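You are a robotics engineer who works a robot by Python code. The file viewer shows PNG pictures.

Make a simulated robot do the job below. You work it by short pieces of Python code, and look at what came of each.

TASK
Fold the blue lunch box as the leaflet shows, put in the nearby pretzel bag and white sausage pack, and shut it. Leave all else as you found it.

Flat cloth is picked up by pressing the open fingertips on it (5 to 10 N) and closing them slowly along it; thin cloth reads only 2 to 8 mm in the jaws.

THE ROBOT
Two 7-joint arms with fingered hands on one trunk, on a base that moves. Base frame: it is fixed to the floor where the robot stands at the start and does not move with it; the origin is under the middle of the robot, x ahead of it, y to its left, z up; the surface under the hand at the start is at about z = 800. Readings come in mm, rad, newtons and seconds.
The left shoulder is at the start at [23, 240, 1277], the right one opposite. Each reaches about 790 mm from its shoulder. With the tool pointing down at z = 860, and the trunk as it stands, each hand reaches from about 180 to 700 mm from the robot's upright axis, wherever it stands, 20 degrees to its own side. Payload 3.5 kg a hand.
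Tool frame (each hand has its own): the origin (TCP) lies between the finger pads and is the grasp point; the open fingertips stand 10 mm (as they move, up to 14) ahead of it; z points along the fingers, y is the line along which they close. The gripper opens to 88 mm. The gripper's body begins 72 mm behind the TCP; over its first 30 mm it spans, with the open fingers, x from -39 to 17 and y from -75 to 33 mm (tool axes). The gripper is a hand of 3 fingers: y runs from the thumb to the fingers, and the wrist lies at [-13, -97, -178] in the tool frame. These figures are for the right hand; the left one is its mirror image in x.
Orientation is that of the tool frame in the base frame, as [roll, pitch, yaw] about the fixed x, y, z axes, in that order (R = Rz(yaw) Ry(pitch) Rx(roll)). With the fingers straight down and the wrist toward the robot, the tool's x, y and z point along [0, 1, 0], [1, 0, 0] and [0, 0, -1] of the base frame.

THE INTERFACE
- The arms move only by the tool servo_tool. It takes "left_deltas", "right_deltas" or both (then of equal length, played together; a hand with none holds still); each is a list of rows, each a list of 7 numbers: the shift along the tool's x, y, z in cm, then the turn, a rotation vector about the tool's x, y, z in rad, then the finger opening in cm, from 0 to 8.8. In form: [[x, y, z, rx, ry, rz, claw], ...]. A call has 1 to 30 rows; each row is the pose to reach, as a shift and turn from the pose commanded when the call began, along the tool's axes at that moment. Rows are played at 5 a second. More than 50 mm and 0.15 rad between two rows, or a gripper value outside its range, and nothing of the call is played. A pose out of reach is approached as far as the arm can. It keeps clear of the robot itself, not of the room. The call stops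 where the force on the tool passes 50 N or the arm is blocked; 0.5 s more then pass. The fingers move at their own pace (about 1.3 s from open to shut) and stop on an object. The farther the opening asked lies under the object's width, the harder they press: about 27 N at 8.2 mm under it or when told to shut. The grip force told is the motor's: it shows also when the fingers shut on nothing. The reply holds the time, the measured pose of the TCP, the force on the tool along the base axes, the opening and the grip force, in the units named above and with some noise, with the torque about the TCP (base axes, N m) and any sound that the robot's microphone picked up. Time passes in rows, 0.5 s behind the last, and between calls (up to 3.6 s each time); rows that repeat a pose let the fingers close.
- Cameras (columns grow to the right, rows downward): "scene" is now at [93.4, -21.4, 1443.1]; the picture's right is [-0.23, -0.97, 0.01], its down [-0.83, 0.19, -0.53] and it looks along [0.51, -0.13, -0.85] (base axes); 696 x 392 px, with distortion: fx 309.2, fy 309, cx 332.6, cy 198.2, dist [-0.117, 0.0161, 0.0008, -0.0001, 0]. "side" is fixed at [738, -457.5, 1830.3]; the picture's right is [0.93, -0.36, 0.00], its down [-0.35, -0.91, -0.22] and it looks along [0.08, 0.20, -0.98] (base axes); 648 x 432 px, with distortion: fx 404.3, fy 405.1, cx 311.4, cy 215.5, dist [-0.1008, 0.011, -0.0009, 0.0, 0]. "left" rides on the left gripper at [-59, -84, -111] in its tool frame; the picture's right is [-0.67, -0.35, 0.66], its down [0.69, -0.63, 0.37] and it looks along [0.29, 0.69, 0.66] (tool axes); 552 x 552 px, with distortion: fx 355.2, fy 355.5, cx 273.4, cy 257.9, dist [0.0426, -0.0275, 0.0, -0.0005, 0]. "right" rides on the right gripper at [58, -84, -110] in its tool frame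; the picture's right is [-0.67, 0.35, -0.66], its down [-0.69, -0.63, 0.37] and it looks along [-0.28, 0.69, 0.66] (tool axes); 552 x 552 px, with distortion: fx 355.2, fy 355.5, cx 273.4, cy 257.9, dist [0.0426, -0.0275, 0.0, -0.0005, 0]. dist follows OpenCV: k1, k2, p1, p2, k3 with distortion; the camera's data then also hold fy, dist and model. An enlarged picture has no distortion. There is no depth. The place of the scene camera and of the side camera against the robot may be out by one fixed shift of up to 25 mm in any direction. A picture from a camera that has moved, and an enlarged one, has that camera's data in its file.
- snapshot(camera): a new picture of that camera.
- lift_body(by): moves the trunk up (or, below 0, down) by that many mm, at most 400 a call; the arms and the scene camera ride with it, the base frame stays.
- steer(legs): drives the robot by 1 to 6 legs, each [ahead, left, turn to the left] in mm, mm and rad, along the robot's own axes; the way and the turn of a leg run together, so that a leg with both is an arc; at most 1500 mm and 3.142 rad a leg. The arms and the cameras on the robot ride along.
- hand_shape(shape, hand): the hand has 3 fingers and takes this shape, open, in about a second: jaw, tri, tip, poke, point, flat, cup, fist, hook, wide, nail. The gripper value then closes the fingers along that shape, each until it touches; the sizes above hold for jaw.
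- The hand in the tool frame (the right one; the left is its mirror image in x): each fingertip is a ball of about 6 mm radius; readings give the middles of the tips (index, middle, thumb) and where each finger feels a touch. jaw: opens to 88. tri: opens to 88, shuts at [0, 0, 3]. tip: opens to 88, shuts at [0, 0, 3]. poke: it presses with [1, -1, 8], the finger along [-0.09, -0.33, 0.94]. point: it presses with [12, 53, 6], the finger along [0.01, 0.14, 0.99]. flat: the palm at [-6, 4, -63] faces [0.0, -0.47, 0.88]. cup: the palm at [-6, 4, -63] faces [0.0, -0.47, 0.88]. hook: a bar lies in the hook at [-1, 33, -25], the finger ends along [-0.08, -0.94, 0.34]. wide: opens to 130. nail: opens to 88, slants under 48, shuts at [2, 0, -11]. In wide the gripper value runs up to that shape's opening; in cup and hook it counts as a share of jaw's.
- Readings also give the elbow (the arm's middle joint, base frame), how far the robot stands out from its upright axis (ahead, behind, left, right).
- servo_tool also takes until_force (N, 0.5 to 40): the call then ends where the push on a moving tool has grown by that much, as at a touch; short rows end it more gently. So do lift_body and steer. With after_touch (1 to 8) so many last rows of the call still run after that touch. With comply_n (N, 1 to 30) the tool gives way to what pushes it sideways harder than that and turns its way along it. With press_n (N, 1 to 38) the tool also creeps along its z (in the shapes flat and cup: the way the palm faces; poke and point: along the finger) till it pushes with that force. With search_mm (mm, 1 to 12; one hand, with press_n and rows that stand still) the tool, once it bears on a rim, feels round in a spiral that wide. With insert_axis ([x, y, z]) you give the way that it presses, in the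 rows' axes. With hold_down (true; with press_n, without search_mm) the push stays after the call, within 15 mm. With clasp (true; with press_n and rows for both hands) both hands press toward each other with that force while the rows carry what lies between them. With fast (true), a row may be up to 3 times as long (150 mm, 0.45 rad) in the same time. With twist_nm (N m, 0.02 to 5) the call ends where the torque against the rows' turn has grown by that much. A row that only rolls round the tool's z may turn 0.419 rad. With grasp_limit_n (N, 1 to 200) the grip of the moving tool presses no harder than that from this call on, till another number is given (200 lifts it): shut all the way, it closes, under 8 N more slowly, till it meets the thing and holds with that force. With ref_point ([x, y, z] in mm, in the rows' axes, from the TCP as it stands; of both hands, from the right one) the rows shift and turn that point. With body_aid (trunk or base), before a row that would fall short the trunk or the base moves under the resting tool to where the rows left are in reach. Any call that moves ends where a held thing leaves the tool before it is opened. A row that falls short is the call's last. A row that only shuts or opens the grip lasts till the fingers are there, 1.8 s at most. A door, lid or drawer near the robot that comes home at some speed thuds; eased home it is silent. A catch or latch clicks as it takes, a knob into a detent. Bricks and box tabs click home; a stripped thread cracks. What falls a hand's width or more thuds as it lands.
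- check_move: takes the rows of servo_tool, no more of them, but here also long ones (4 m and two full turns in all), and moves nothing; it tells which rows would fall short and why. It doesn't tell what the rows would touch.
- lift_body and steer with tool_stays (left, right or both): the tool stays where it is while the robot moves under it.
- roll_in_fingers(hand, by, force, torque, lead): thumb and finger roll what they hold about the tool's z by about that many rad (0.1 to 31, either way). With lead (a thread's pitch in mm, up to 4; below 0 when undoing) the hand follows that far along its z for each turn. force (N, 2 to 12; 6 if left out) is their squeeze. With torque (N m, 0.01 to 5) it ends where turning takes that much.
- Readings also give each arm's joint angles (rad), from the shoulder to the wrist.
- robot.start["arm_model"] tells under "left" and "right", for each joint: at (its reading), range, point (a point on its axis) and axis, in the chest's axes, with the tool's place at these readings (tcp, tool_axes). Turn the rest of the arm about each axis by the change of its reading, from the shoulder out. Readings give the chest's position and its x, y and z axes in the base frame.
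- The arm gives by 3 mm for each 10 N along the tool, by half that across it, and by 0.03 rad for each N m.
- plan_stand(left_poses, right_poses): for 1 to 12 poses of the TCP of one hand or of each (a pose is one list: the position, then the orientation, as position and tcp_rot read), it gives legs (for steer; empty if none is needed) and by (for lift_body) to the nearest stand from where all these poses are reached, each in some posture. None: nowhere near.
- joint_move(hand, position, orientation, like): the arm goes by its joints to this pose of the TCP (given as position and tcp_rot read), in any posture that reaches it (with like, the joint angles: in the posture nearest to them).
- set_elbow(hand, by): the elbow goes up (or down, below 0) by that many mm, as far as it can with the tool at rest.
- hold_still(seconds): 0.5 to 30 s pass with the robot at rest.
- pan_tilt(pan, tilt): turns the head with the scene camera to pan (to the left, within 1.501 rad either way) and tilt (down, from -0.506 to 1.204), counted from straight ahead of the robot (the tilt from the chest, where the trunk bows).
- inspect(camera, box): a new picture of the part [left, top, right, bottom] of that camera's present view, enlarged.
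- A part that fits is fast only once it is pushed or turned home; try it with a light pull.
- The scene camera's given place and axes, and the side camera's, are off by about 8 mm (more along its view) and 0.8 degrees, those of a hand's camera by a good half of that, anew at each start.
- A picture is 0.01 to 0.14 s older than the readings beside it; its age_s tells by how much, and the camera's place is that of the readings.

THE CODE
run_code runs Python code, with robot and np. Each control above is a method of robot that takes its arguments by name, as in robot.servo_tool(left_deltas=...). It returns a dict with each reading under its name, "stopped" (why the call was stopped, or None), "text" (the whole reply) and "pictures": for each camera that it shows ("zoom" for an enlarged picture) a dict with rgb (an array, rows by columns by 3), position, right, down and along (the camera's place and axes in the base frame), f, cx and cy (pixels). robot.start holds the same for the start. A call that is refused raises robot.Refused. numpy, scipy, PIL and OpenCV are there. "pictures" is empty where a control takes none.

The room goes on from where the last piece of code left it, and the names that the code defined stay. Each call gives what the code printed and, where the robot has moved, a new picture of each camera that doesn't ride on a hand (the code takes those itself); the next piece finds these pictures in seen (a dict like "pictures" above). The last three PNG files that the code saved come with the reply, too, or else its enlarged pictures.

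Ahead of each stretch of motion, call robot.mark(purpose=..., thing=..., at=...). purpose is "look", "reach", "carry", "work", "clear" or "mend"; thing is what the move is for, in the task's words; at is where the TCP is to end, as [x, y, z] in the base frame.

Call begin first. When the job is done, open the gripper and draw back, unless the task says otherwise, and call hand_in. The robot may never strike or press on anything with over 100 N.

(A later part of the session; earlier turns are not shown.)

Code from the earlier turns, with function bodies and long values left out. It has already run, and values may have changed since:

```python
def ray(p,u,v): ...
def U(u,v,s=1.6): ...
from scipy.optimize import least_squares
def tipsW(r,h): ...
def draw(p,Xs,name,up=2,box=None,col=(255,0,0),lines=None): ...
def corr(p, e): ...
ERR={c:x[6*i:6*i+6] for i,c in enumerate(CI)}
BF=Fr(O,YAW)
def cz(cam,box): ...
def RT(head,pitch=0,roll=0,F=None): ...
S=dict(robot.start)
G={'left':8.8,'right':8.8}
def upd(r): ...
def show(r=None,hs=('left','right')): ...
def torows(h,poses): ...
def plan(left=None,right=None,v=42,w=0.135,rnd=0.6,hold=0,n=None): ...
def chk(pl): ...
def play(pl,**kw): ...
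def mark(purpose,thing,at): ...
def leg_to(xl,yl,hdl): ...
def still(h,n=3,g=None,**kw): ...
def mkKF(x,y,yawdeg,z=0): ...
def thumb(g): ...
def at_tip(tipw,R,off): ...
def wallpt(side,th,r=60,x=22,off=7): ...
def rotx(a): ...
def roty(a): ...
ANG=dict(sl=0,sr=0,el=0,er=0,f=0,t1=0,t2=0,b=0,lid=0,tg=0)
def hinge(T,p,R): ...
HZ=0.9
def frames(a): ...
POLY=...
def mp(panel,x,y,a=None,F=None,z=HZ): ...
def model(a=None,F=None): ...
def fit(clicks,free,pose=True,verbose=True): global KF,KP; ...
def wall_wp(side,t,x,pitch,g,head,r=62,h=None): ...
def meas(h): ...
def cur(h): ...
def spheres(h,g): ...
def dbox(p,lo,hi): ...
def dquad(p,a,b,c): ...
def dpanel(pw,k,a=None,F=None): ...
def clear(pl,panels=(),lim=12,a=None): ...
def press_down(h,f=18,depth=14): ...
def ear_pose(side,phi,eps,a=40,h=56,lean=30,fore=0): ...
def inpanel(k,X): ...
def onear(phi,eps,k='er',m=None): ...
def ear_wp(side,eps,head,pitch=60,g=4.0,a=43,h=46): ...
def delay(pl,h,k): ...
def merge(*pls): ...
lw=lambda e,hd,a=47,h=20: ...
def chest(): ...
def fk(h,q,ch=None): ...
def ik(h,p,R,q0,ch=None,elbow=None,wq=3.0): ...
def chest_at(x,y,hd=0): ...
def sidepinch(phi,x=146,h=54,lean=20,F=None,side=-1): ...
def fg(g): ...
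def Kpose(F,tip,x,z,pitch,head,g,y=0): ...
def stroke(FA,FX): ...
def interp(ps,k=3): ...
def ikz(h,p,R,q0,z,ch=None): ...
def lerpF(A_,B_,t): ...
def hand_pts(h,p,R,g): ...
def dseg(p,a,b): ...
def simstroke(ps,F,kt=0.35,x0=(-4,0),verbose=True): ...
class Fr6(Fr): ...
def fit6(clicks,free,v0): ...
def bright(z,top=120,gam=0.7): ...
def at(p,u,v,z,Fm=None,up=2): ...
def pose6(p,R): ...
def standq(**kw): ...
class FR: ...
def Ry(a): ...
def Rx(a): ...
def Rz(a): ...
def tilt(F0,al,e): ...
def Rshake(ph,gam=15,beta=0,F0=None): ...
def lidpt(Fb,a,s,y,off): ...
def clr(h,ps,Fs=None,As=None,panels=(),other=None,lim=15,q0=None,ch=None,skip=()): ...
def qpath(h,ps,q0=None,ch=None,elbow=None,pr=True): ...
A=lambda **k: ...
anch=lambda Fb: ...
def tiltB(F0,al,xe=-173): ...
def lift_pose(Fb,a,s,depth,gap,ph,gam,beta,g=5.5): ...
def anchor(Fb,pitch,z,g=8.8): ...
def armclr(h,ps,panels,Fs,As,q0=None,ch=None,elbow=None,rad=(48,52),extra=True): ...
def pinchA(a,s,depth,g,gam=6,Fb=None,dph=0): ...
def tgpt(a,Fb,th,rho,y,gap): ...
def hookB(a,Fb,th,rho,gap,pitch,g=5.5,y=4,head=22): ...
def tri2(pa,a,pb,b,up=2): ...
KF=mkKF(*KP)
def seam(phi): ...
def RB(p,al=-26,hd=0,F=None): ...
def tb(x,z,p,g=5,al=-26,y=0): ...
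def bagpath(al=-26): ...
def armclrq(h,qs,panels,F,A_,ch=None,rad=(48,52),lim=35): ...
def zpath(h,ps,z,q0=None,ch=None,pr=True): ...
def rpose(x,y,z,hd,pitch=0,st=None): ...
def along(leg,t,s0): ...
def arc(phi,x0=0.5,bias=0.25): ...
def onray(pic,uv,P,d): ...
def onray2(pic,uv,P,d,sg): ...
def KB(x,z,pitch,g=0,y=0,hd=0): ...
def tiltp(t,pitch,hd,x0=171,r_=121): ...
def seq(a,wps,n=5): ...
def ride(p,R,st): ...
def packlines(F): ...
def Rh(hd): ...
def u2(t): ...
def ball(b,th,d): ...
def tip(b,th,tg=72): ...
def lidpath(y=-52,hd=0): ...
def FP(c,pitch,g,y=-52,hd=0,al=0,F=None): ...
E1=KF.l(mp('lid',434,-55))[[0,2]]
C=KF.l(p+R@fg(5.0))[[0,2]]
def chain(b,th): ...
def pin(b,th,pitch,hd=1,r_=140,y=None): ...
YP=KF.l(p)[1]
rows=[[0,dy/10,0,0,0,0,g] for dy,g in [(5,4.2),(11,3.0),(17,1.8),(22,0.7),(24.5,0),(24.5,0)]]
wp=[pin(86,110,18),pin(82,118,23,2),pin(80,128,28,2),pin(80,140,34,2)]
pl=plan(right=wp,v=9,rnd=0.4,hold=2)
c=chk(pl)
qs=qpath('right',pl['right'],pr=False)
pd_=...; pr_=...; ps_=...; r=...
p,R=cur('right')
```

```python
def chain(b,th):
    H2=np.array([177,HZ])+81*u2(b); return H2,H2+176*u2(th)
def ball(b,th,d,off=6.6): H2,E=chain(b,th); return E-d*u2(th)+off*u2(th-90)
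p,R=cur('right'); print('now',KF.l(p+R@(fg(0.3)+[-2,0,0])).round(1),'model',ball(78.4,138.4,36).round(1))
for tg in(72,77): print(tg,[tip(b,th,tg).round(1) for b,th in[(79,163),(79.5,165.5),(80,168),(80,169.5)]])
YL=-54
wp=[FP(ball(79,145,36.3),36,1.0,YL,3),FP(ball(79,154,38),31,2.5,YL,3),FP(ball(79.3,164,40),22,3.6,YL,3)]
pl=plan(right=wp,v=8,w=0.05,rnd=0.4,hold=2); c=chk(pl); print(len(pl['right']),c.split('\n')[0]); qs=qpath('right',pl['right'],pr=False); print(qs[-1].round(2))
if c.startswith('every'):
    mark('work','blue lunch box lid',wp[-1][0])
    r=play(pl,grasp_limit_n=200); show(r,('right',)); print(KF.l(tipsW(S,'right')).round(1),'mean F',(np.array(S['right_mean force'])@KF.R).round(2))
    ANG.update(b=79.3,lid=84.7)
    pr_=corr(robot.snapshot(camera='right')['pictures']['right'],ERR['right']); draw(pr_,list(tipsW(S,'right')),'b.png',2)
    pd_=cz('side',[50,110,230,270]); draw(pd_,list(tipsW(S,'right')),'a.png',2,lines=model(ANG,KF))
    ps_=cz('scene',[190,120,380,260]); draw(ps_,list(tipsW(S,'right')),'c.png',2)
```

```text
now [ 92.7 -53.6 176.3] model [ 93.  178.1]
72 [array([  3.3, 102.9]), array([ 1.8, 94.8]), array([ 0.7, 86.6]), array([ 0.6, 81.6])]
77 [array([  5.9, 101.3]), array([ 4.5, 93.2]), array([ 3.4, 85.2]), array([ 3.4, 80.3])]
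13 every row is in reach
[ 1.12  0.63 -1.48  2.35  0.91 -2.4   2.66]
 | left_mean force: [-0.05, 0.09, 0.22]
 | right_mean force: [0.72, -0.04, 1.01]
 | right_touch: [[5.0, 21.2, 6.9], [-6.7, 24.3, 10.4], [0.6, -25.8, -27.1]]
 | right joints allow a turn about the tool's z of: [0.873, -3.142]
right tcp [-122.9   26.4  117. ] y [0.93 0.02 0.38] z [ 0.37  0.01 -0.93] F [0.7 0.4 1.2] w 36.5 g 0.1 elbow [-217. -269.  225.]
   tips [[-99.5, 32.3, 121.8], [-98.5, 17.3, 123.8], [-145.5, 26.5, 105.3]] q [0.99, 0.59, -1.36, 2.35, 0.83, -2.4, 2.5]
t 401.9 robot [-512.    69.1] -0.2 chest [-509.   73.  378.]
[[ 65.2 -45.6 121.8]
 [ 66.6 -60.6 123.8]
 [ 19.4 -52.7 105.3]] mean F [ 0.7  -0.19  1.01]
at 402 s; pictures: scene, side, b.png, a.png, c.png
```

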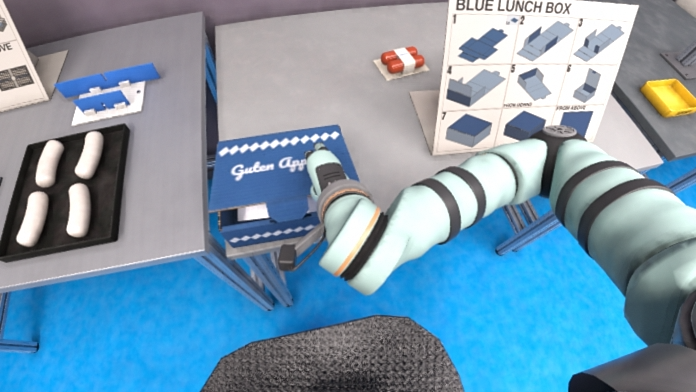

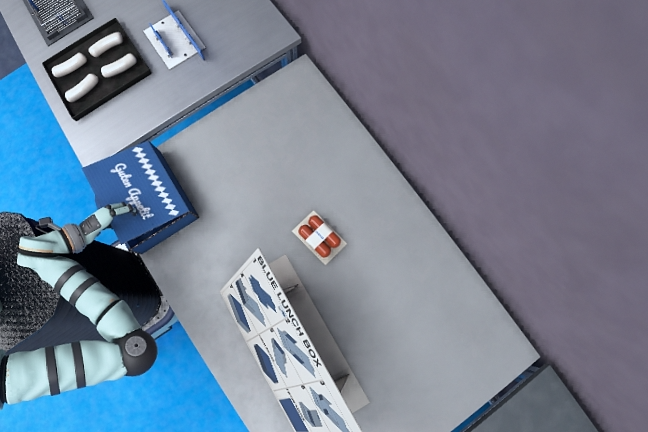

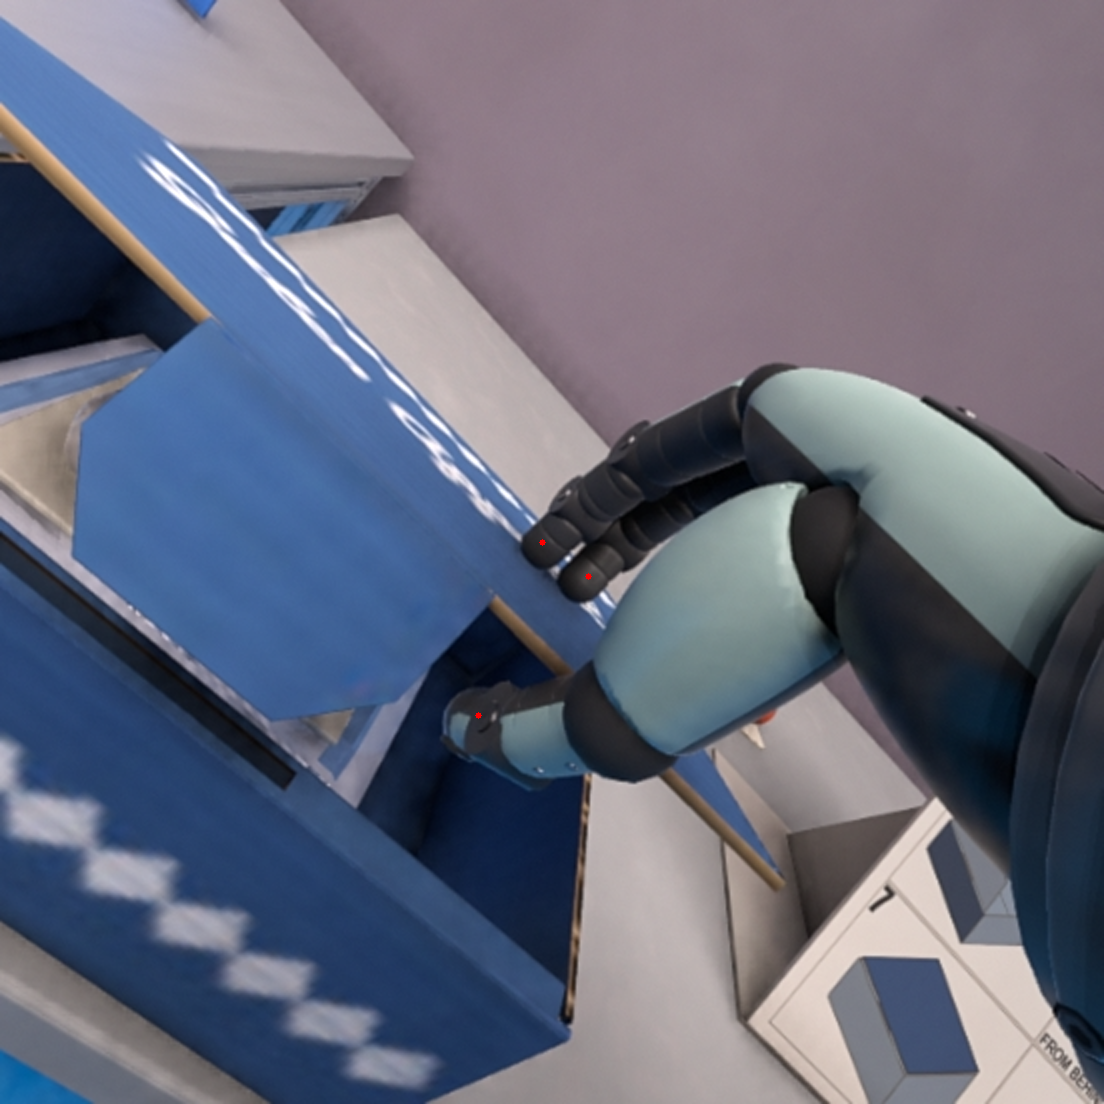

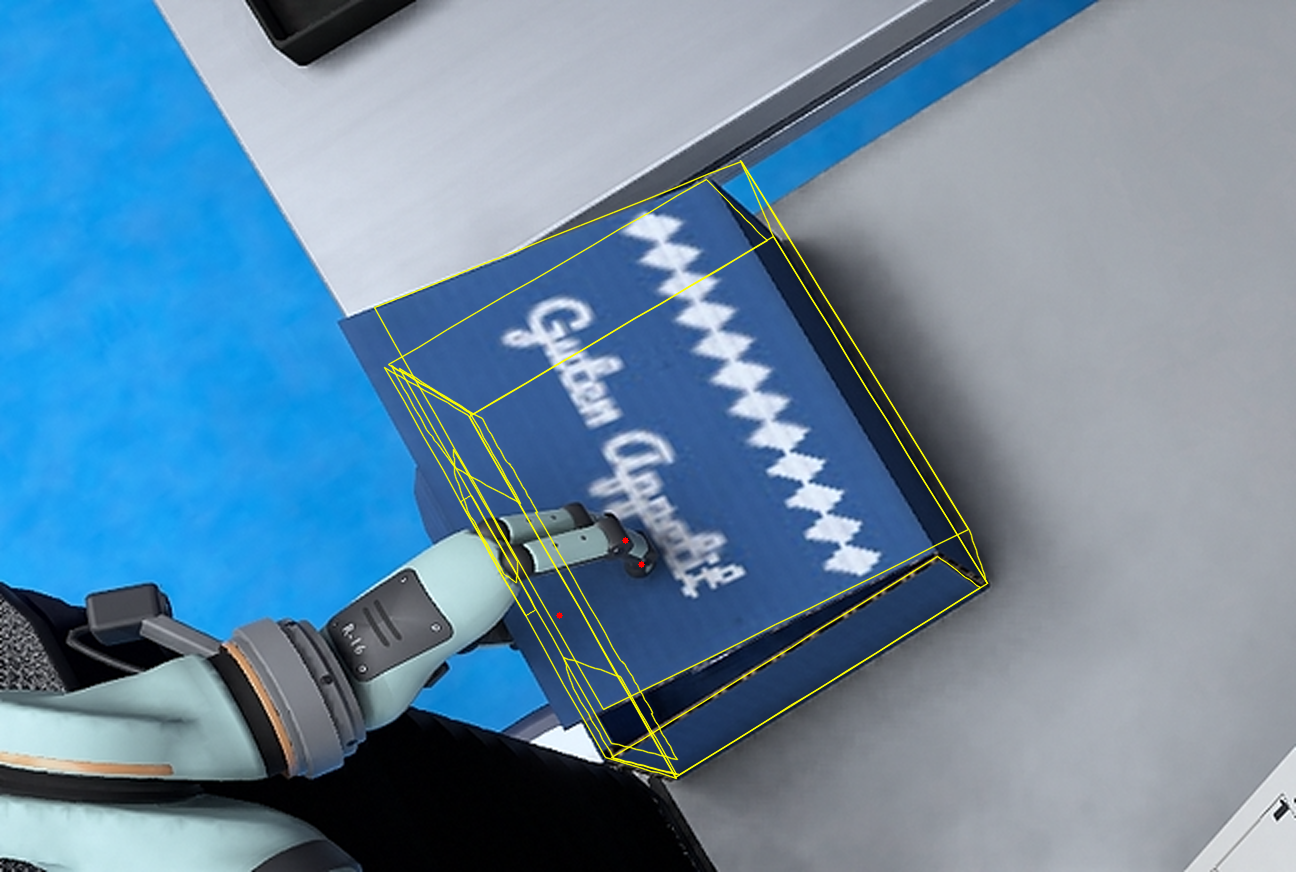

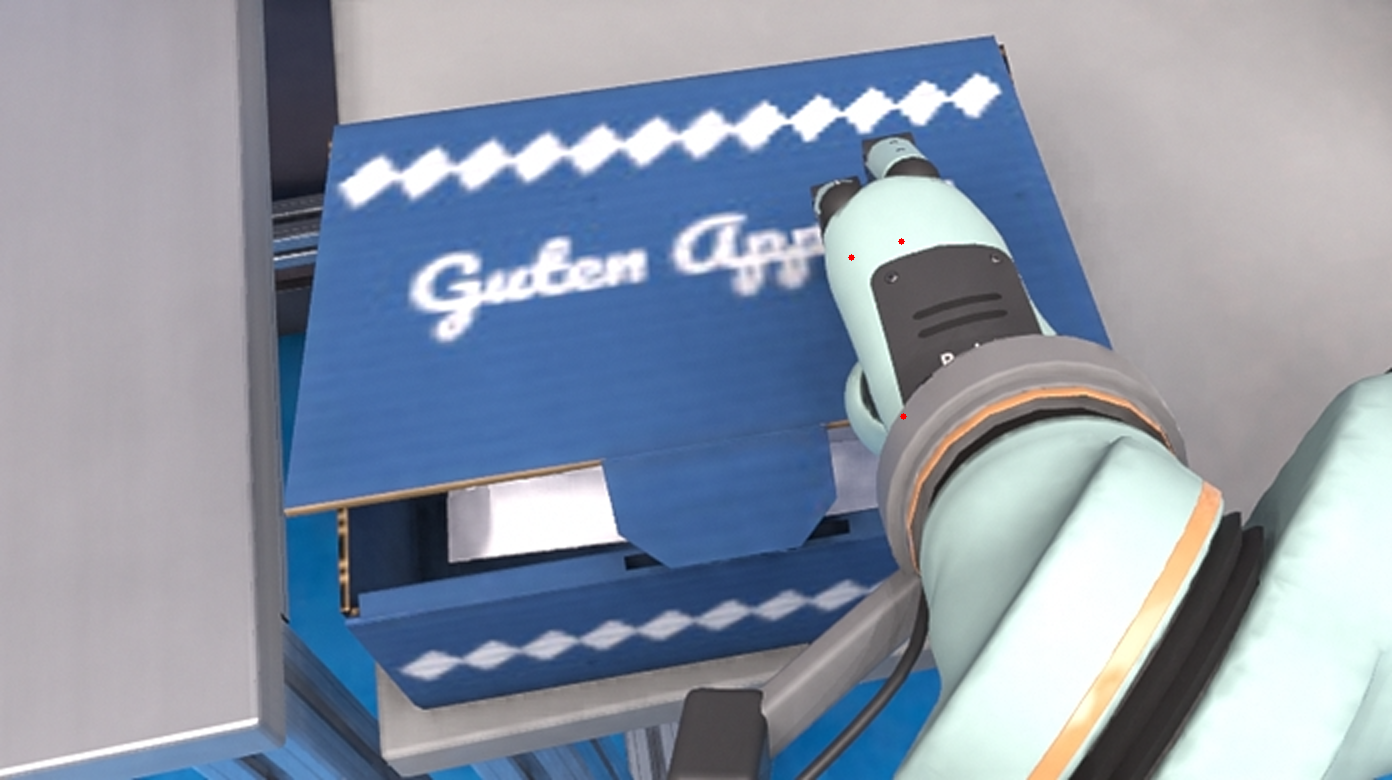

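```python
pz=cz('right',[0,230,200,430]); draw(pz,[],'a.png',2)
sz=cz('scene',[240,190,340,250]); draw(sz,[],'b.png',2)
for n,a,b in[('tipL',(667,566),(72,556)),('tipR',(802,545),(272,719)),('slotRrear',(848,518),(298,773)),('slotRfront',(850,532),(285,790)),('baseL',(602,461),(212,319)),('baseR',(826,424),(494,595))]:
    t=tri2(ps_,a,pr_,b); print(n,KF.l(BF.w(t[0])).round(1),t[1])
```

```text
tipL [-14.5  19.5 104.6] 3.8
tipR [-16.9 -17.8 108.6] 0.4
slotRrear [ -0.5 -32.5  85.4] 0.3
slotRfront [ -5.  -32.3  85.3] 0.1
baseL [  5.5  30.5 133.9] 3.5
baseR [  4.9 -29.3 135.4] 1.0
at 402 s; pictures: a.png, b.png
```

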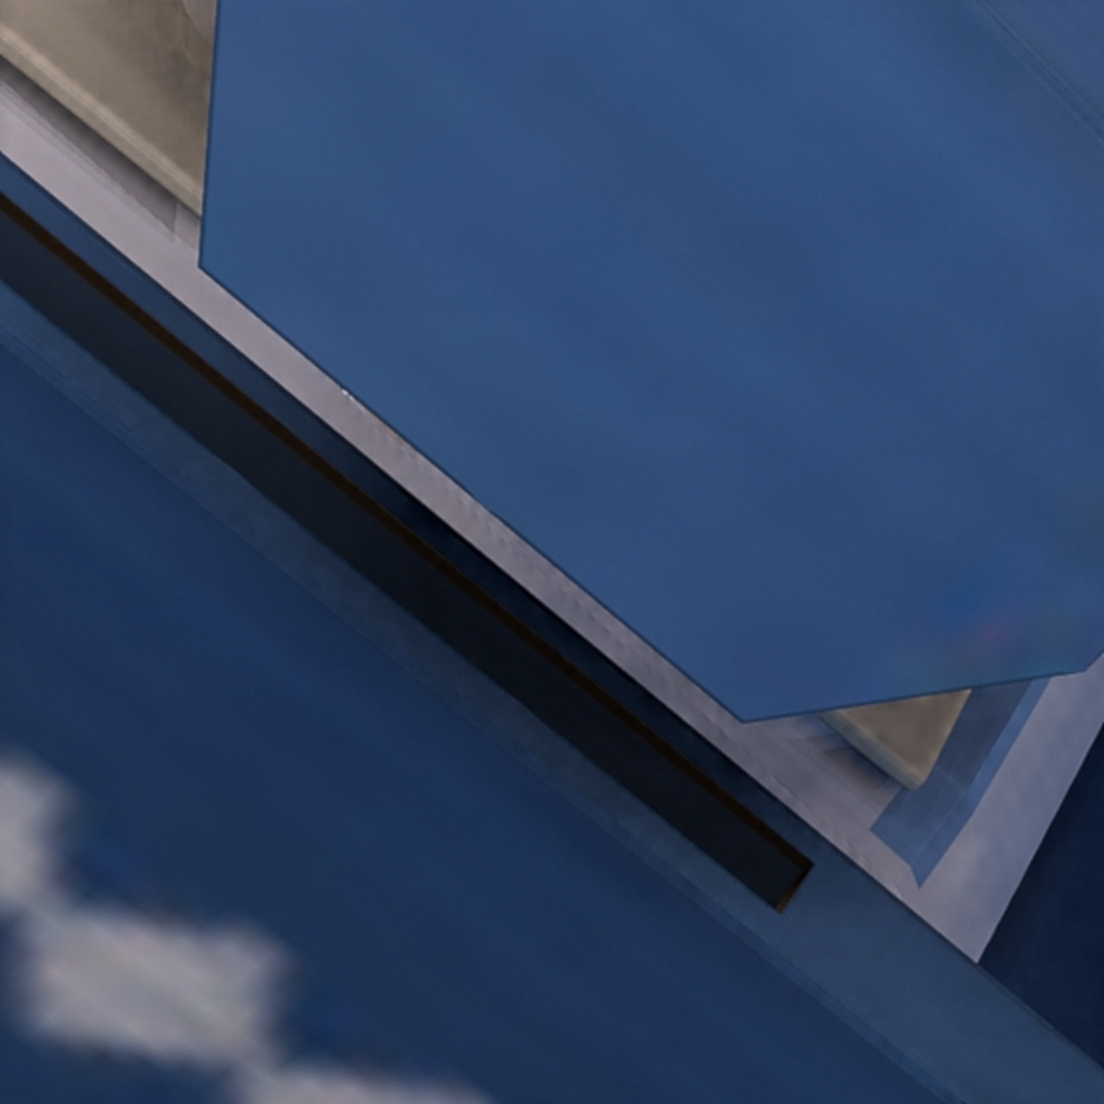

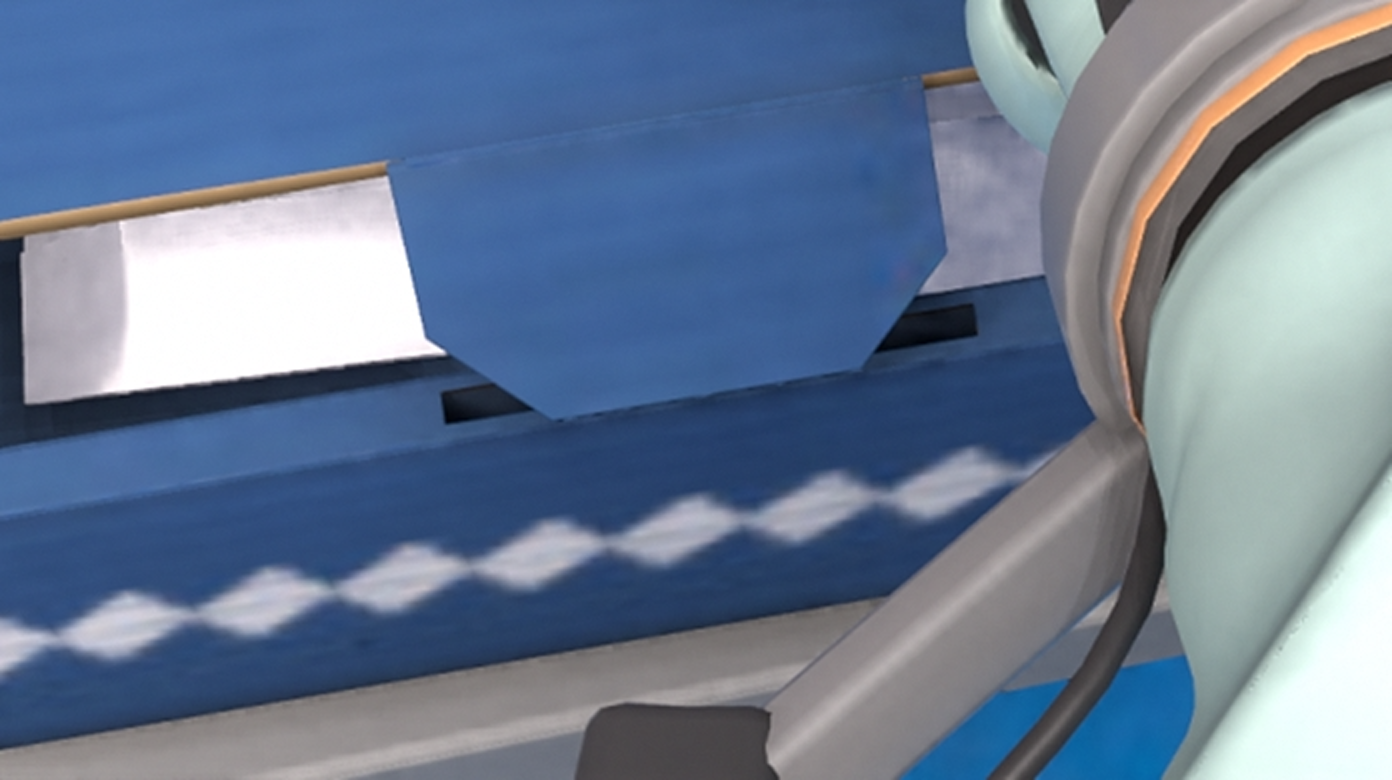

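```python
p,R=cur('right'); C0=KF.l(p+R@(fg(3.6)+[-2,0,0])); print('ball',C0.round(1),KF.l(tipsW(S,'right')[:2]).mean(0).round(1)); YL=C0[1]; C0=C0[[0,2]]
def state(C,r_,b0=90):
    s=least_squares(lambda x:chain(*x)[0]+r_*u2(x[1])+7*u2(x[1]-90)-C,[b0,165]); return s.x
b0=91.5; H2=chain(b0,0)[0]; v=C0-H2; r0=np.sqrt(v@v-49); th0=state(C0,r0)[1]; print(r0,th0)
T0=tip(b0,th0,68); print('model tip',T0)
def fing(dT,r_):
    s=least_squares(lambda x:tip(*x,68)-(T0+dT),[80,168]); b,th=s.x; return chain(b,th)[0]+r_*u2(th)+7*u2(th-90),s.x
for dT in[(10,-6),(14,-13),(14.2,-18),(14.2,-22)]: print(dT,[np.round(a,1) for a in fing(np.array(dT),r0-1.5)])
wp=[FP(fing(np.array((8,-3)),r0-.5)[0],17,6.2,YL,3),FP(fing(np.array((13,-9)),r0-1.2)[0],11,8.6,YL,3),FP(fing(np.array((14,-17)),r0-1.5)[0],10,8.6,YL,3)]
pl=plan(right=wp,v=6,w=0.035,rnd=0.4,hold=2); c=chk(pl); print(len(pl['right']),c.split('\n')[0]); qs=qpath('right',pl['right'],pr=False); print(qs[-1].round(2),[round(x[2],1) for x in pl['right']])
print('thumb',[KF.l(a+b@thumb(g))[[0,2]].round(0).tolist() for a,b,g in pl['right']])
```

```text
ball [ 65.2 -52.9 123.7] [ 65.9 -53.1 122.8]
117.13194985711891 162.54681445309473
model tip [-16.053 107.398]
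(10, -6) [array([ 76.2, 119.6]), array([ 83.9, 164.2])]
(14, -13) [array([ 79.5, 115.4]), array([ 80.7, 166.1])]
(14.2, -18) [array([ 79.2, 112.4]), array([ 80.3, 167.6])]
(14.2, -22) [array([ 78.7, 110.1]), array([ 80.2, 168.8])]
10 every row is in reach
[ 0.98  0.6  -1.25  2.33  1.07 -2.36  2.45] [4.1, 5.0, 5.9, 6.7, 7.4, 8.1, 8.6, 8.6, 8.6, 8.6]
thumb [[17.0, 105.0], [11.0, 103.0], [5.0, 101.0], [-1.0, 100.0], [-7.0, 100.0], [-13.0, 100.0], [-17.0, 98.0], [-17.0, 97.0], [-17.0, 97.0], [-17.0, 97.0]]
at 402 s; pictures: scene, side
```

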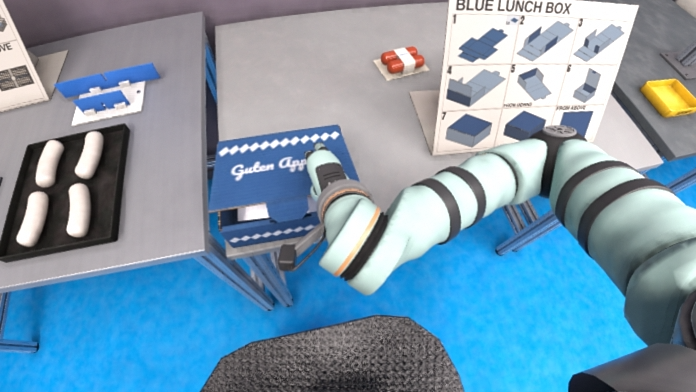

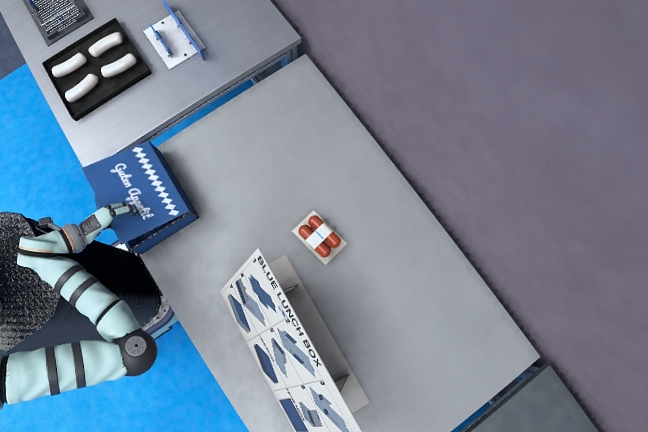

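```python
mark('work','blue lunch box lid',wp[-1][0])
r=play(pl); show(r,('right',)); print(KF.l(tipsW(S,'right')).round(1),'mean F',(np.array(S['right_mean force'])@KF.R).round(2))
pr_=corr(robot.snapshot(camera='right')['pictures']['right'],ERR['right']); draw(pr_,list(tipsW(S,'right')),'c.png',2)
pz=cz('right',[0,230,200,430]); draw(pz,[],'a.png',2)
sz=cz('scene',[240,185,340,245]); draw(sz,[],'b.png',2)
```

```text
| left_mean force: [0.02, 0.1, -0.11]
 | right_mean force: [0.47, 0.15, 1.39]
 | right_touch: [[5.1, 46.4, 8.5], [-9.3, 48.5, 8.0], -]
 | right joints allow a turn about the tool's z of: [0.175, -1.571]
right tcp [-135.4   23.6  106.1] y [0.98 0.03 0.17] z [ 0.17  0.01 -0.99] F [0.7 0.3 1. ] w 86.7 g 0.1 elbow [-221. -273.  219.]
   tips [[-88.2, 30.1, 111.1], [-85.9, 15.7, 111.2], [-185.4, 21.9, 96.2]] q [0.96, 0.6, -1.23, 2.34, 1.06, -2.37, 2.44]
t 405.1 robot [-512.    69.1] -0.2 chest [-509.   73.  378.]
[[ 76.6 -47.5 111.1]
 [ 79.3 -61.8 111.2]
 [-20.3 -58.3  96.2]] mean F [0.49 0.05 1.39]
at 405 s; pictures: scene, side, c.png, a.png, b.png
```

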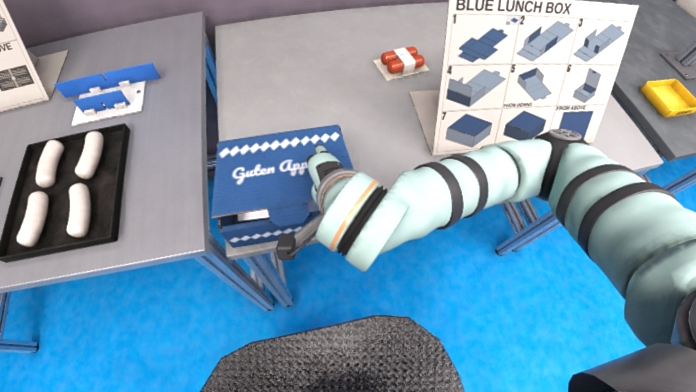

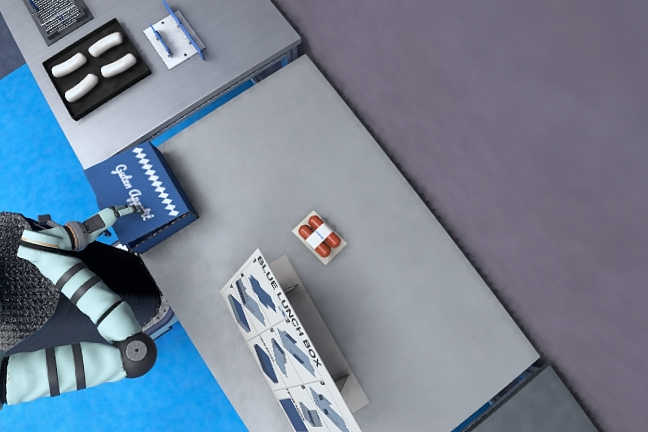

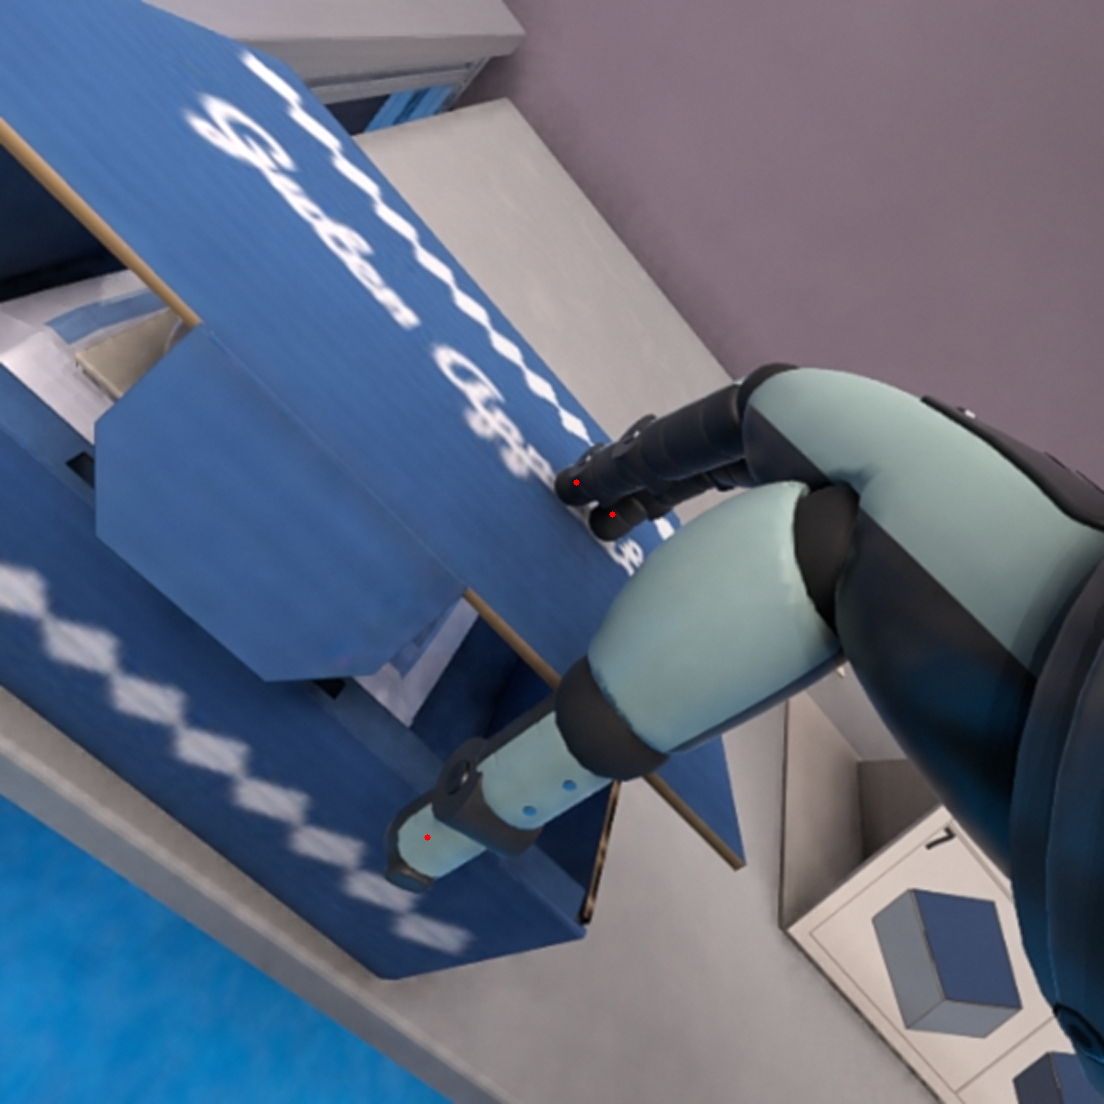

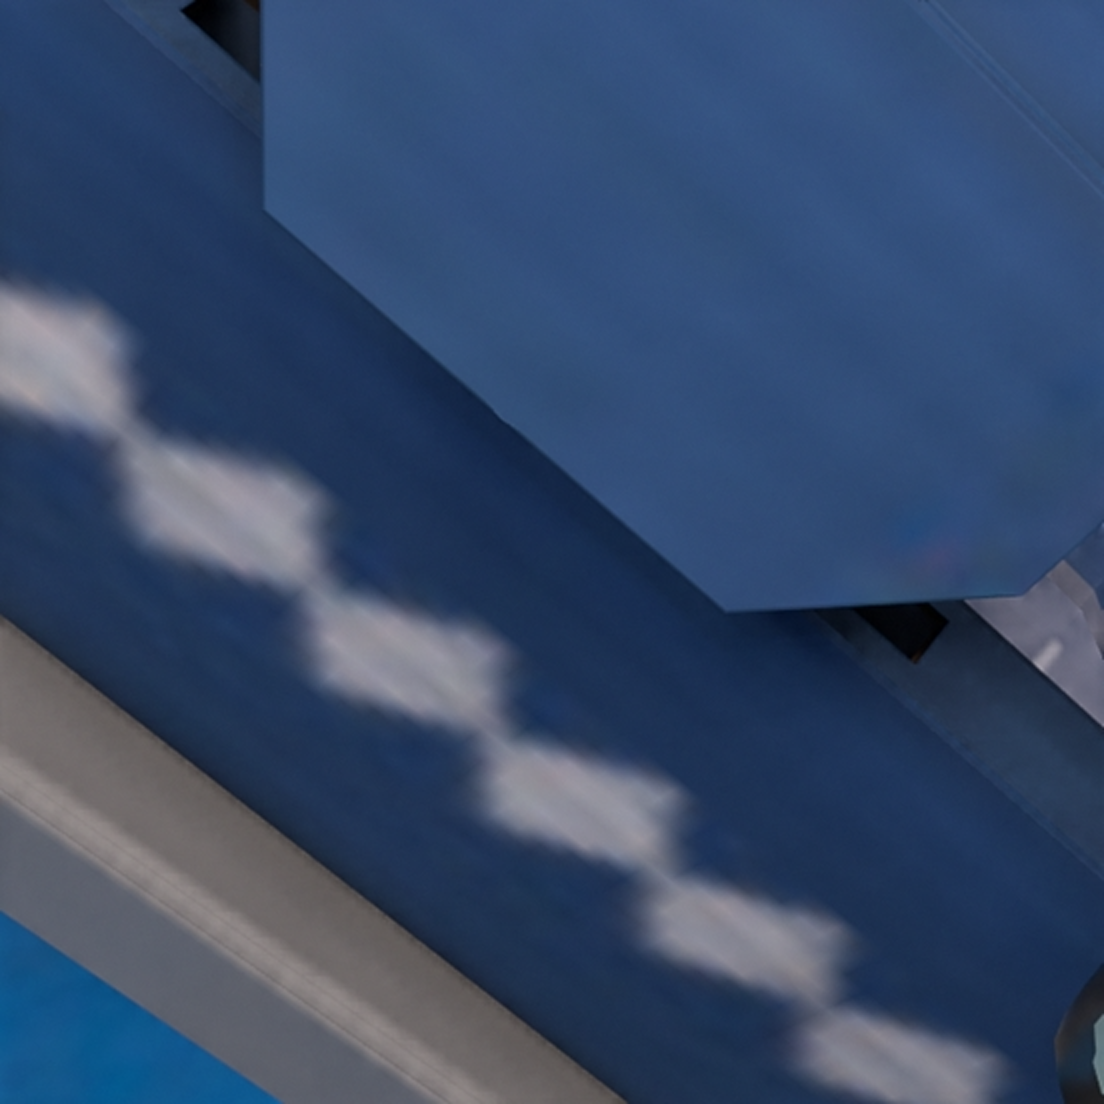

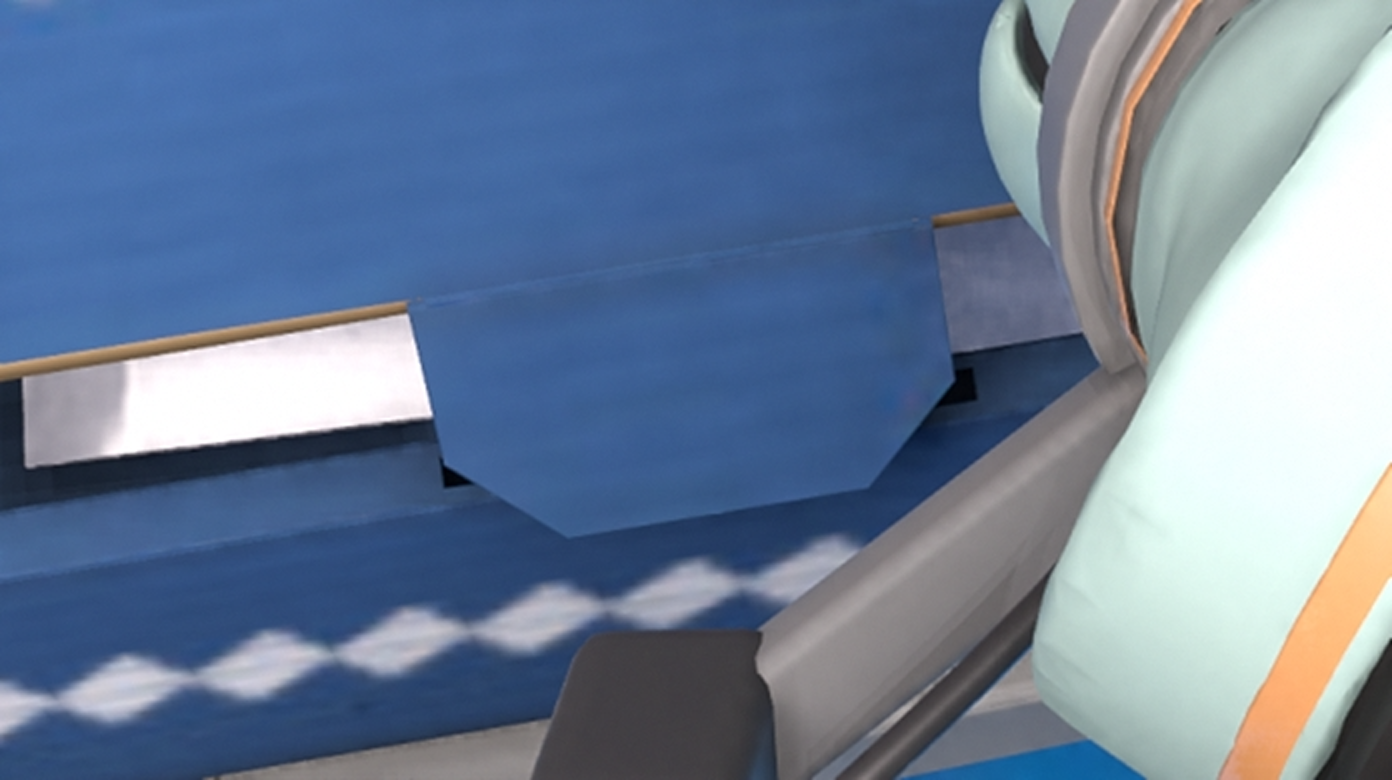

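```python
for n,a,b in[('tipL',(568,538),(264,209)),('tipR',(871,487),(723,611)),('shoulderR',(955,381),(1021,596)),('slotRrear',(973,367),(949,621)),('slotRfront',(976,399),(919,662)),('slotLfront',(445,488),(181,11))]:
    t=tri2(sz,a,pz,b); print(n,KF.l(BF.w(t[0])).round(1),t[1])
for n,a,b in[('baseL',(408,303),(203,324)),('baseR',(932,219),(467,588))]:
    t=tri2(sz,a,pr_,b); print(n,KF.l(BF.w(t[0])).round(1),t[1])
for z in (81,82,84):
    print(z,'hand cam slot',at(pz,949,621,z,KF).round(1),at(pz,919,662,z,KF).round(1),at(pz,181,11,z,KF).round(1),'scene',at(sz,973,367,z,KF).round(1),at(sz,976,399,z,KF).round(1),at(sz,445,488,z,KF).round(1))
print('base corner hand cam',at(pr_,385,979,0,KF).round(1),'top corner',at(pr_,583,938,81,KF).round(1))
p,R=cur('right'); print(KF.l(pr_['position']).round(1), KF.l(p+R@thumb(8.6)).round(1), S['right_fingertips'])
```

```text
tipL [-17.3  18.5  92.9] 3.7
tipR [-21.4 -17.6 102.1] 0.9
shoulderR [-13.8 -29.1 110.8] 0.9
slotRrear [ -2.4 -32.3  89. ] 0.7
slotRfront [ -7.2 -31.9  90.2] 0.7
slotLfront [-1.5 33.6 77.7] 3.6
baseL [  2.1  30.6 121.9] 3.9
baseR [ -0.4 -29.3 126.4] 1.3
81 hand cam slot [  2.9 -34.9  81. ] [ -1.3 -34.8  81. ] [-1.5 29.8 81. ] scene [  1.3 -32.6  81. ] [ -3.1 -32.2  81. ] [-2.9 33.2 81. ]
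82 hand cam slot [  2.2 -34.6  82. ] [ -2.  -34.5  82. ] [-2.2 29.5 82. ] scene [  0.8 -32.5  82. ] [ -3.5 -32.2  82. ] [-3.3 33.1 82. ]
84 hand cam slot [  0.7 -34.1  84. ] [ -3.4 -34.   84. ] [-3.6 29.  84. ] scene [ -0.1 -32.4  84. ] [ -4.4 -32.1  84. ] [-4.2 32.9 84. ]
base corner hand cam [  -1.1 -114.7    0. ] top corner [  -4.7 -111.8   81. ]
[-87.3  -2.4 203.7] [-18.2 -57.9  95.8] [[5.2, 47.5, 3.2], [-9.2, 49.4, 3.4], [-0.3, -51.0, 1.2]]
at 405 s; pictures: none, as the robot has not moved
```

```python
def ray_y(pic,uv,y):
    o,v=ray(pic,*U(*uv,2)); o=KF.l(o); v=v@KF.R; return o+v*(y-o[1])/v[1]
def ray_xz(pic,uv):
    o,v=ray(pic,*U(*uv,2)); o=KF.l(o); v=v@KF.R; return o,v/np.linalg.norm(v)
for z in (120,122,124):
    a=at(pr_,203,324,z,KF); b=at(pr_,467,588,z,KF); c=at(pr_,745,864,z,KF); print(z,a.round(1),b.round(1),c.round(1),'w',(a[1]-b[1]).round(1),'half lid',((a[1]+b[1])/2-c[1]).round(1))
E_=(at(pr_,203,324,122,KF)+at(pr_,467,588,122,KF))/2
for z in (88,90,92,94,96):
    a=at(pz,264,209,z,KF); b=at(pz,723,611,z,KF); m=(a+b)/2; d=m-E_; print(z,m.round(1),'w',(a[1]-b[1]).round(1),'len',np.hypot(d[0],d[2]).round(1),'incl',np.degrees(np.arctan2(-d[0],-d[2])).round(1))
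```

```text
120 [  6.1  27.7 120. ] [  5.7 -32.6 120. ] [   6.3 -115.6  120. ] w 60.4 half lid 113.2
122 [  3.9  27.  122. ] [  3.5 -31.9 122. ] [   4.  -112.9  122. ] w 58.9 half lid 110.5
124 [  1.7  26.3 124. ] [  1.3 -31.2 124. ] [   1.8 -110.2  124. ] w 57.5 half lid 107.8
88 [-12.8  -2.3  88. ] w 36.2 len 37.8 incl 25.8
90 [-14.1  -2.3  90. ] w 35.6 len 36.6 incl 29.0
92 [-15.4  -2.3  92. ] w 35.0 len 35.5 incl 32.4
94 [-16.6  -2.3  94. ] w 34.3 len 34.6 incl 36.0
96 [-17.9  -2.3  96. ] w 33.7 len 33.8 incl 39.7
at 405 s; pictures: none, as the robot has not moved
```

```python
p,R=cur('right'); Cn=KF.l(p+R@(fg(8.6)+[-2,0,0])); print(Cn.round(1))
def FT(cf,ct,y,hd=0):
    v=np.array(cf)-np.array(ct); D=np.linalg.norm(v); g=(D-12)/10; pit=np.degrees(np.arctan2(v[1],v[0]))+0.4
    return FP(cf,pit,g,y,hd)
zf=lambda x:Cn[2]+(Cn[0]-x)*np.tan(np.radians(12.8))
wp=[FP((69,zf(69)),10,8.6,-48,2),FP((66,zf(66)),10,8.6,-16,0),(*FT((65.5,zf(65.5)),(-20,98),-14),5),(*FT((65,zf(65)),(-6.5,95.8),-14),3)]
pl=plan(right=wp,v=9,w=0.035,rnd=0.3,hold=2); c=chk(pl); print(len(pl['right']),c.split('\n')[0]); qs=qpath('right',pl['right'],pr=False); print(qs[-1].round(2),[round(x[2],2) for x in pl['right']])
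print('thumb',[KF.l(a+b@thumb(g)).round(0).tolist() for a,b,g in pl['right']])
```

```text
[ 78.4 -54.6 112. ]
12 every row is in reach
[ 0.96  0.4  -1.28  2.22  1.04 -2.59  2.6 ] [8.6, 8.6, 8.6, 8.6, 8.6, 8.6, 7.69, 7.05, 6.49, 6.2, 6.2, 6.2]
thumb [[-21.0, -55.0, 96.0], [-27.0, -49.0, 97.0], [-28.0, -40.0, 98.0], [-29.0, -32.0, 98.0], [-30.0, -23.0, 98.0], [-30.0, -15.0, 98.0], [-22.0, -12.0, 98.0], [-15.0, -12.0, 97.0], [-9.0, -12.0, 96.0], [-6.0, -12.0, 96.0], [-6.0, -12.0, 96.0], [-6.0, -12.0, 96.0]]
at 405 s; pictures: scene, side
```

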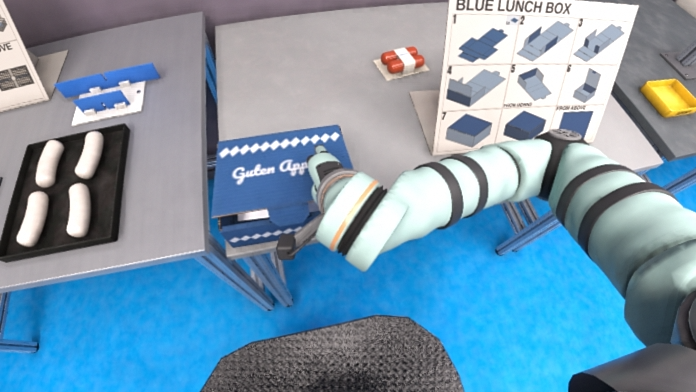

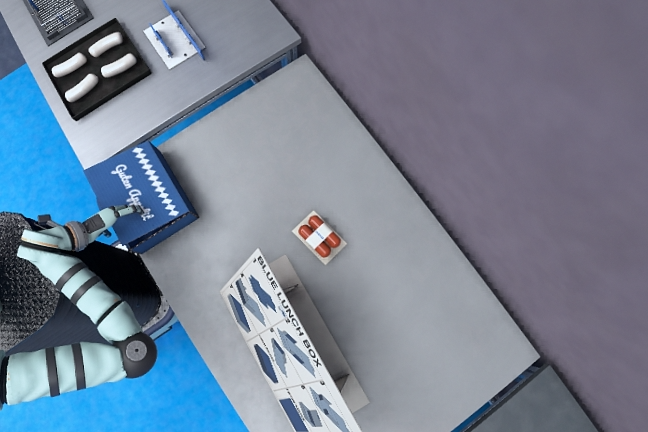

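```python
HD,YF=6,-8
pl=plan(right=[FP((69,zf(69)),10,8.6,-47,4),FP((66,zf(66)),10,8.6,YF-1,HD)],v=10,w=0.035,rnd=0.3)
pl['right']+=[FT((65.5,zf(65.5)),(-23,98.2),YF,HD),FT((65.2,zf(65.2)),(-16,97.3),YF,HD),FT((65,zf(65)),(-10.8,96.5),YF,HD)]+[FT((65,zf(65)),(-6.8,95.8),YF,HD)]*3
print(chk(pl).split('\n')[0],[round(x[2],2) for x in pl['right']])
mark('work','blue lunch box lid tongue',pl['right'][-1][0])
r=play(pl); show(r,('right',)); print(KF.l(tipsW(S,'right')).round(1),'mean F',(np.array(S['right_mean force'])@KF.R).round(2))
pr_=corr(robot.snapshot(camera='right')['pictures']['right'],ERR['right']); draw(pr_,list(tipsW(S,'right')),'c.png',2)
pz=cz('right',[100,260,300,460]); draw(pz,[],'a.png',2)
sz=cz('scene',[210,185,330,250]); draw(sz,[],'b.png',2)
```

```text
every row is in reach [8.6, 8.6, 8.6, 8.6, 8.6, 8.6, np.float64(7.81), np.float64(7.11), np.float64(6.6), np.float64(6.23), np.float64(6.23), np.float64(6.23)]
 | left_mean force: [-0.33, 0.42, -0.27]
 | right_mean force: [-0.77, -0.24, 0.92]
 | right_touch: [[7.0, 17.9, 8.7], [-5.2, 16.2, 9.4], [0.7, -10.3, 3.7]]
 | right joints allow a turn about the tool's z of: [0.698, -2.443]
right tcp [-134.8   69.   105.1] y [0.96 0.07 0.26] z [ 0.26  0.02 -0.97] F [-0.   0.3  1.9] w 28.2 g 4.2 elbow [-215. -231.  213.]
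   tips [[-118.2, 74.3, 106.0], [-116.8, 61.2, 108.4], [-149.1, 69.1, 100.5]] q [1.0, 0.46, -1.32, 2.25, 0.96, -2.4, 2.46]
t 407.7 robot [-512.    69.1] -0.2 chest [-509.   73.  378.]
[[ 45.4  -4.2 106. ]
 [ 47.2 -17.2 108.4]
 [ 14.7 -10.2 100.5]] mean F [-0.8  -0.07  0.92]
at 409 s; pictures: scene, side, c.png, a.png, b.png
```

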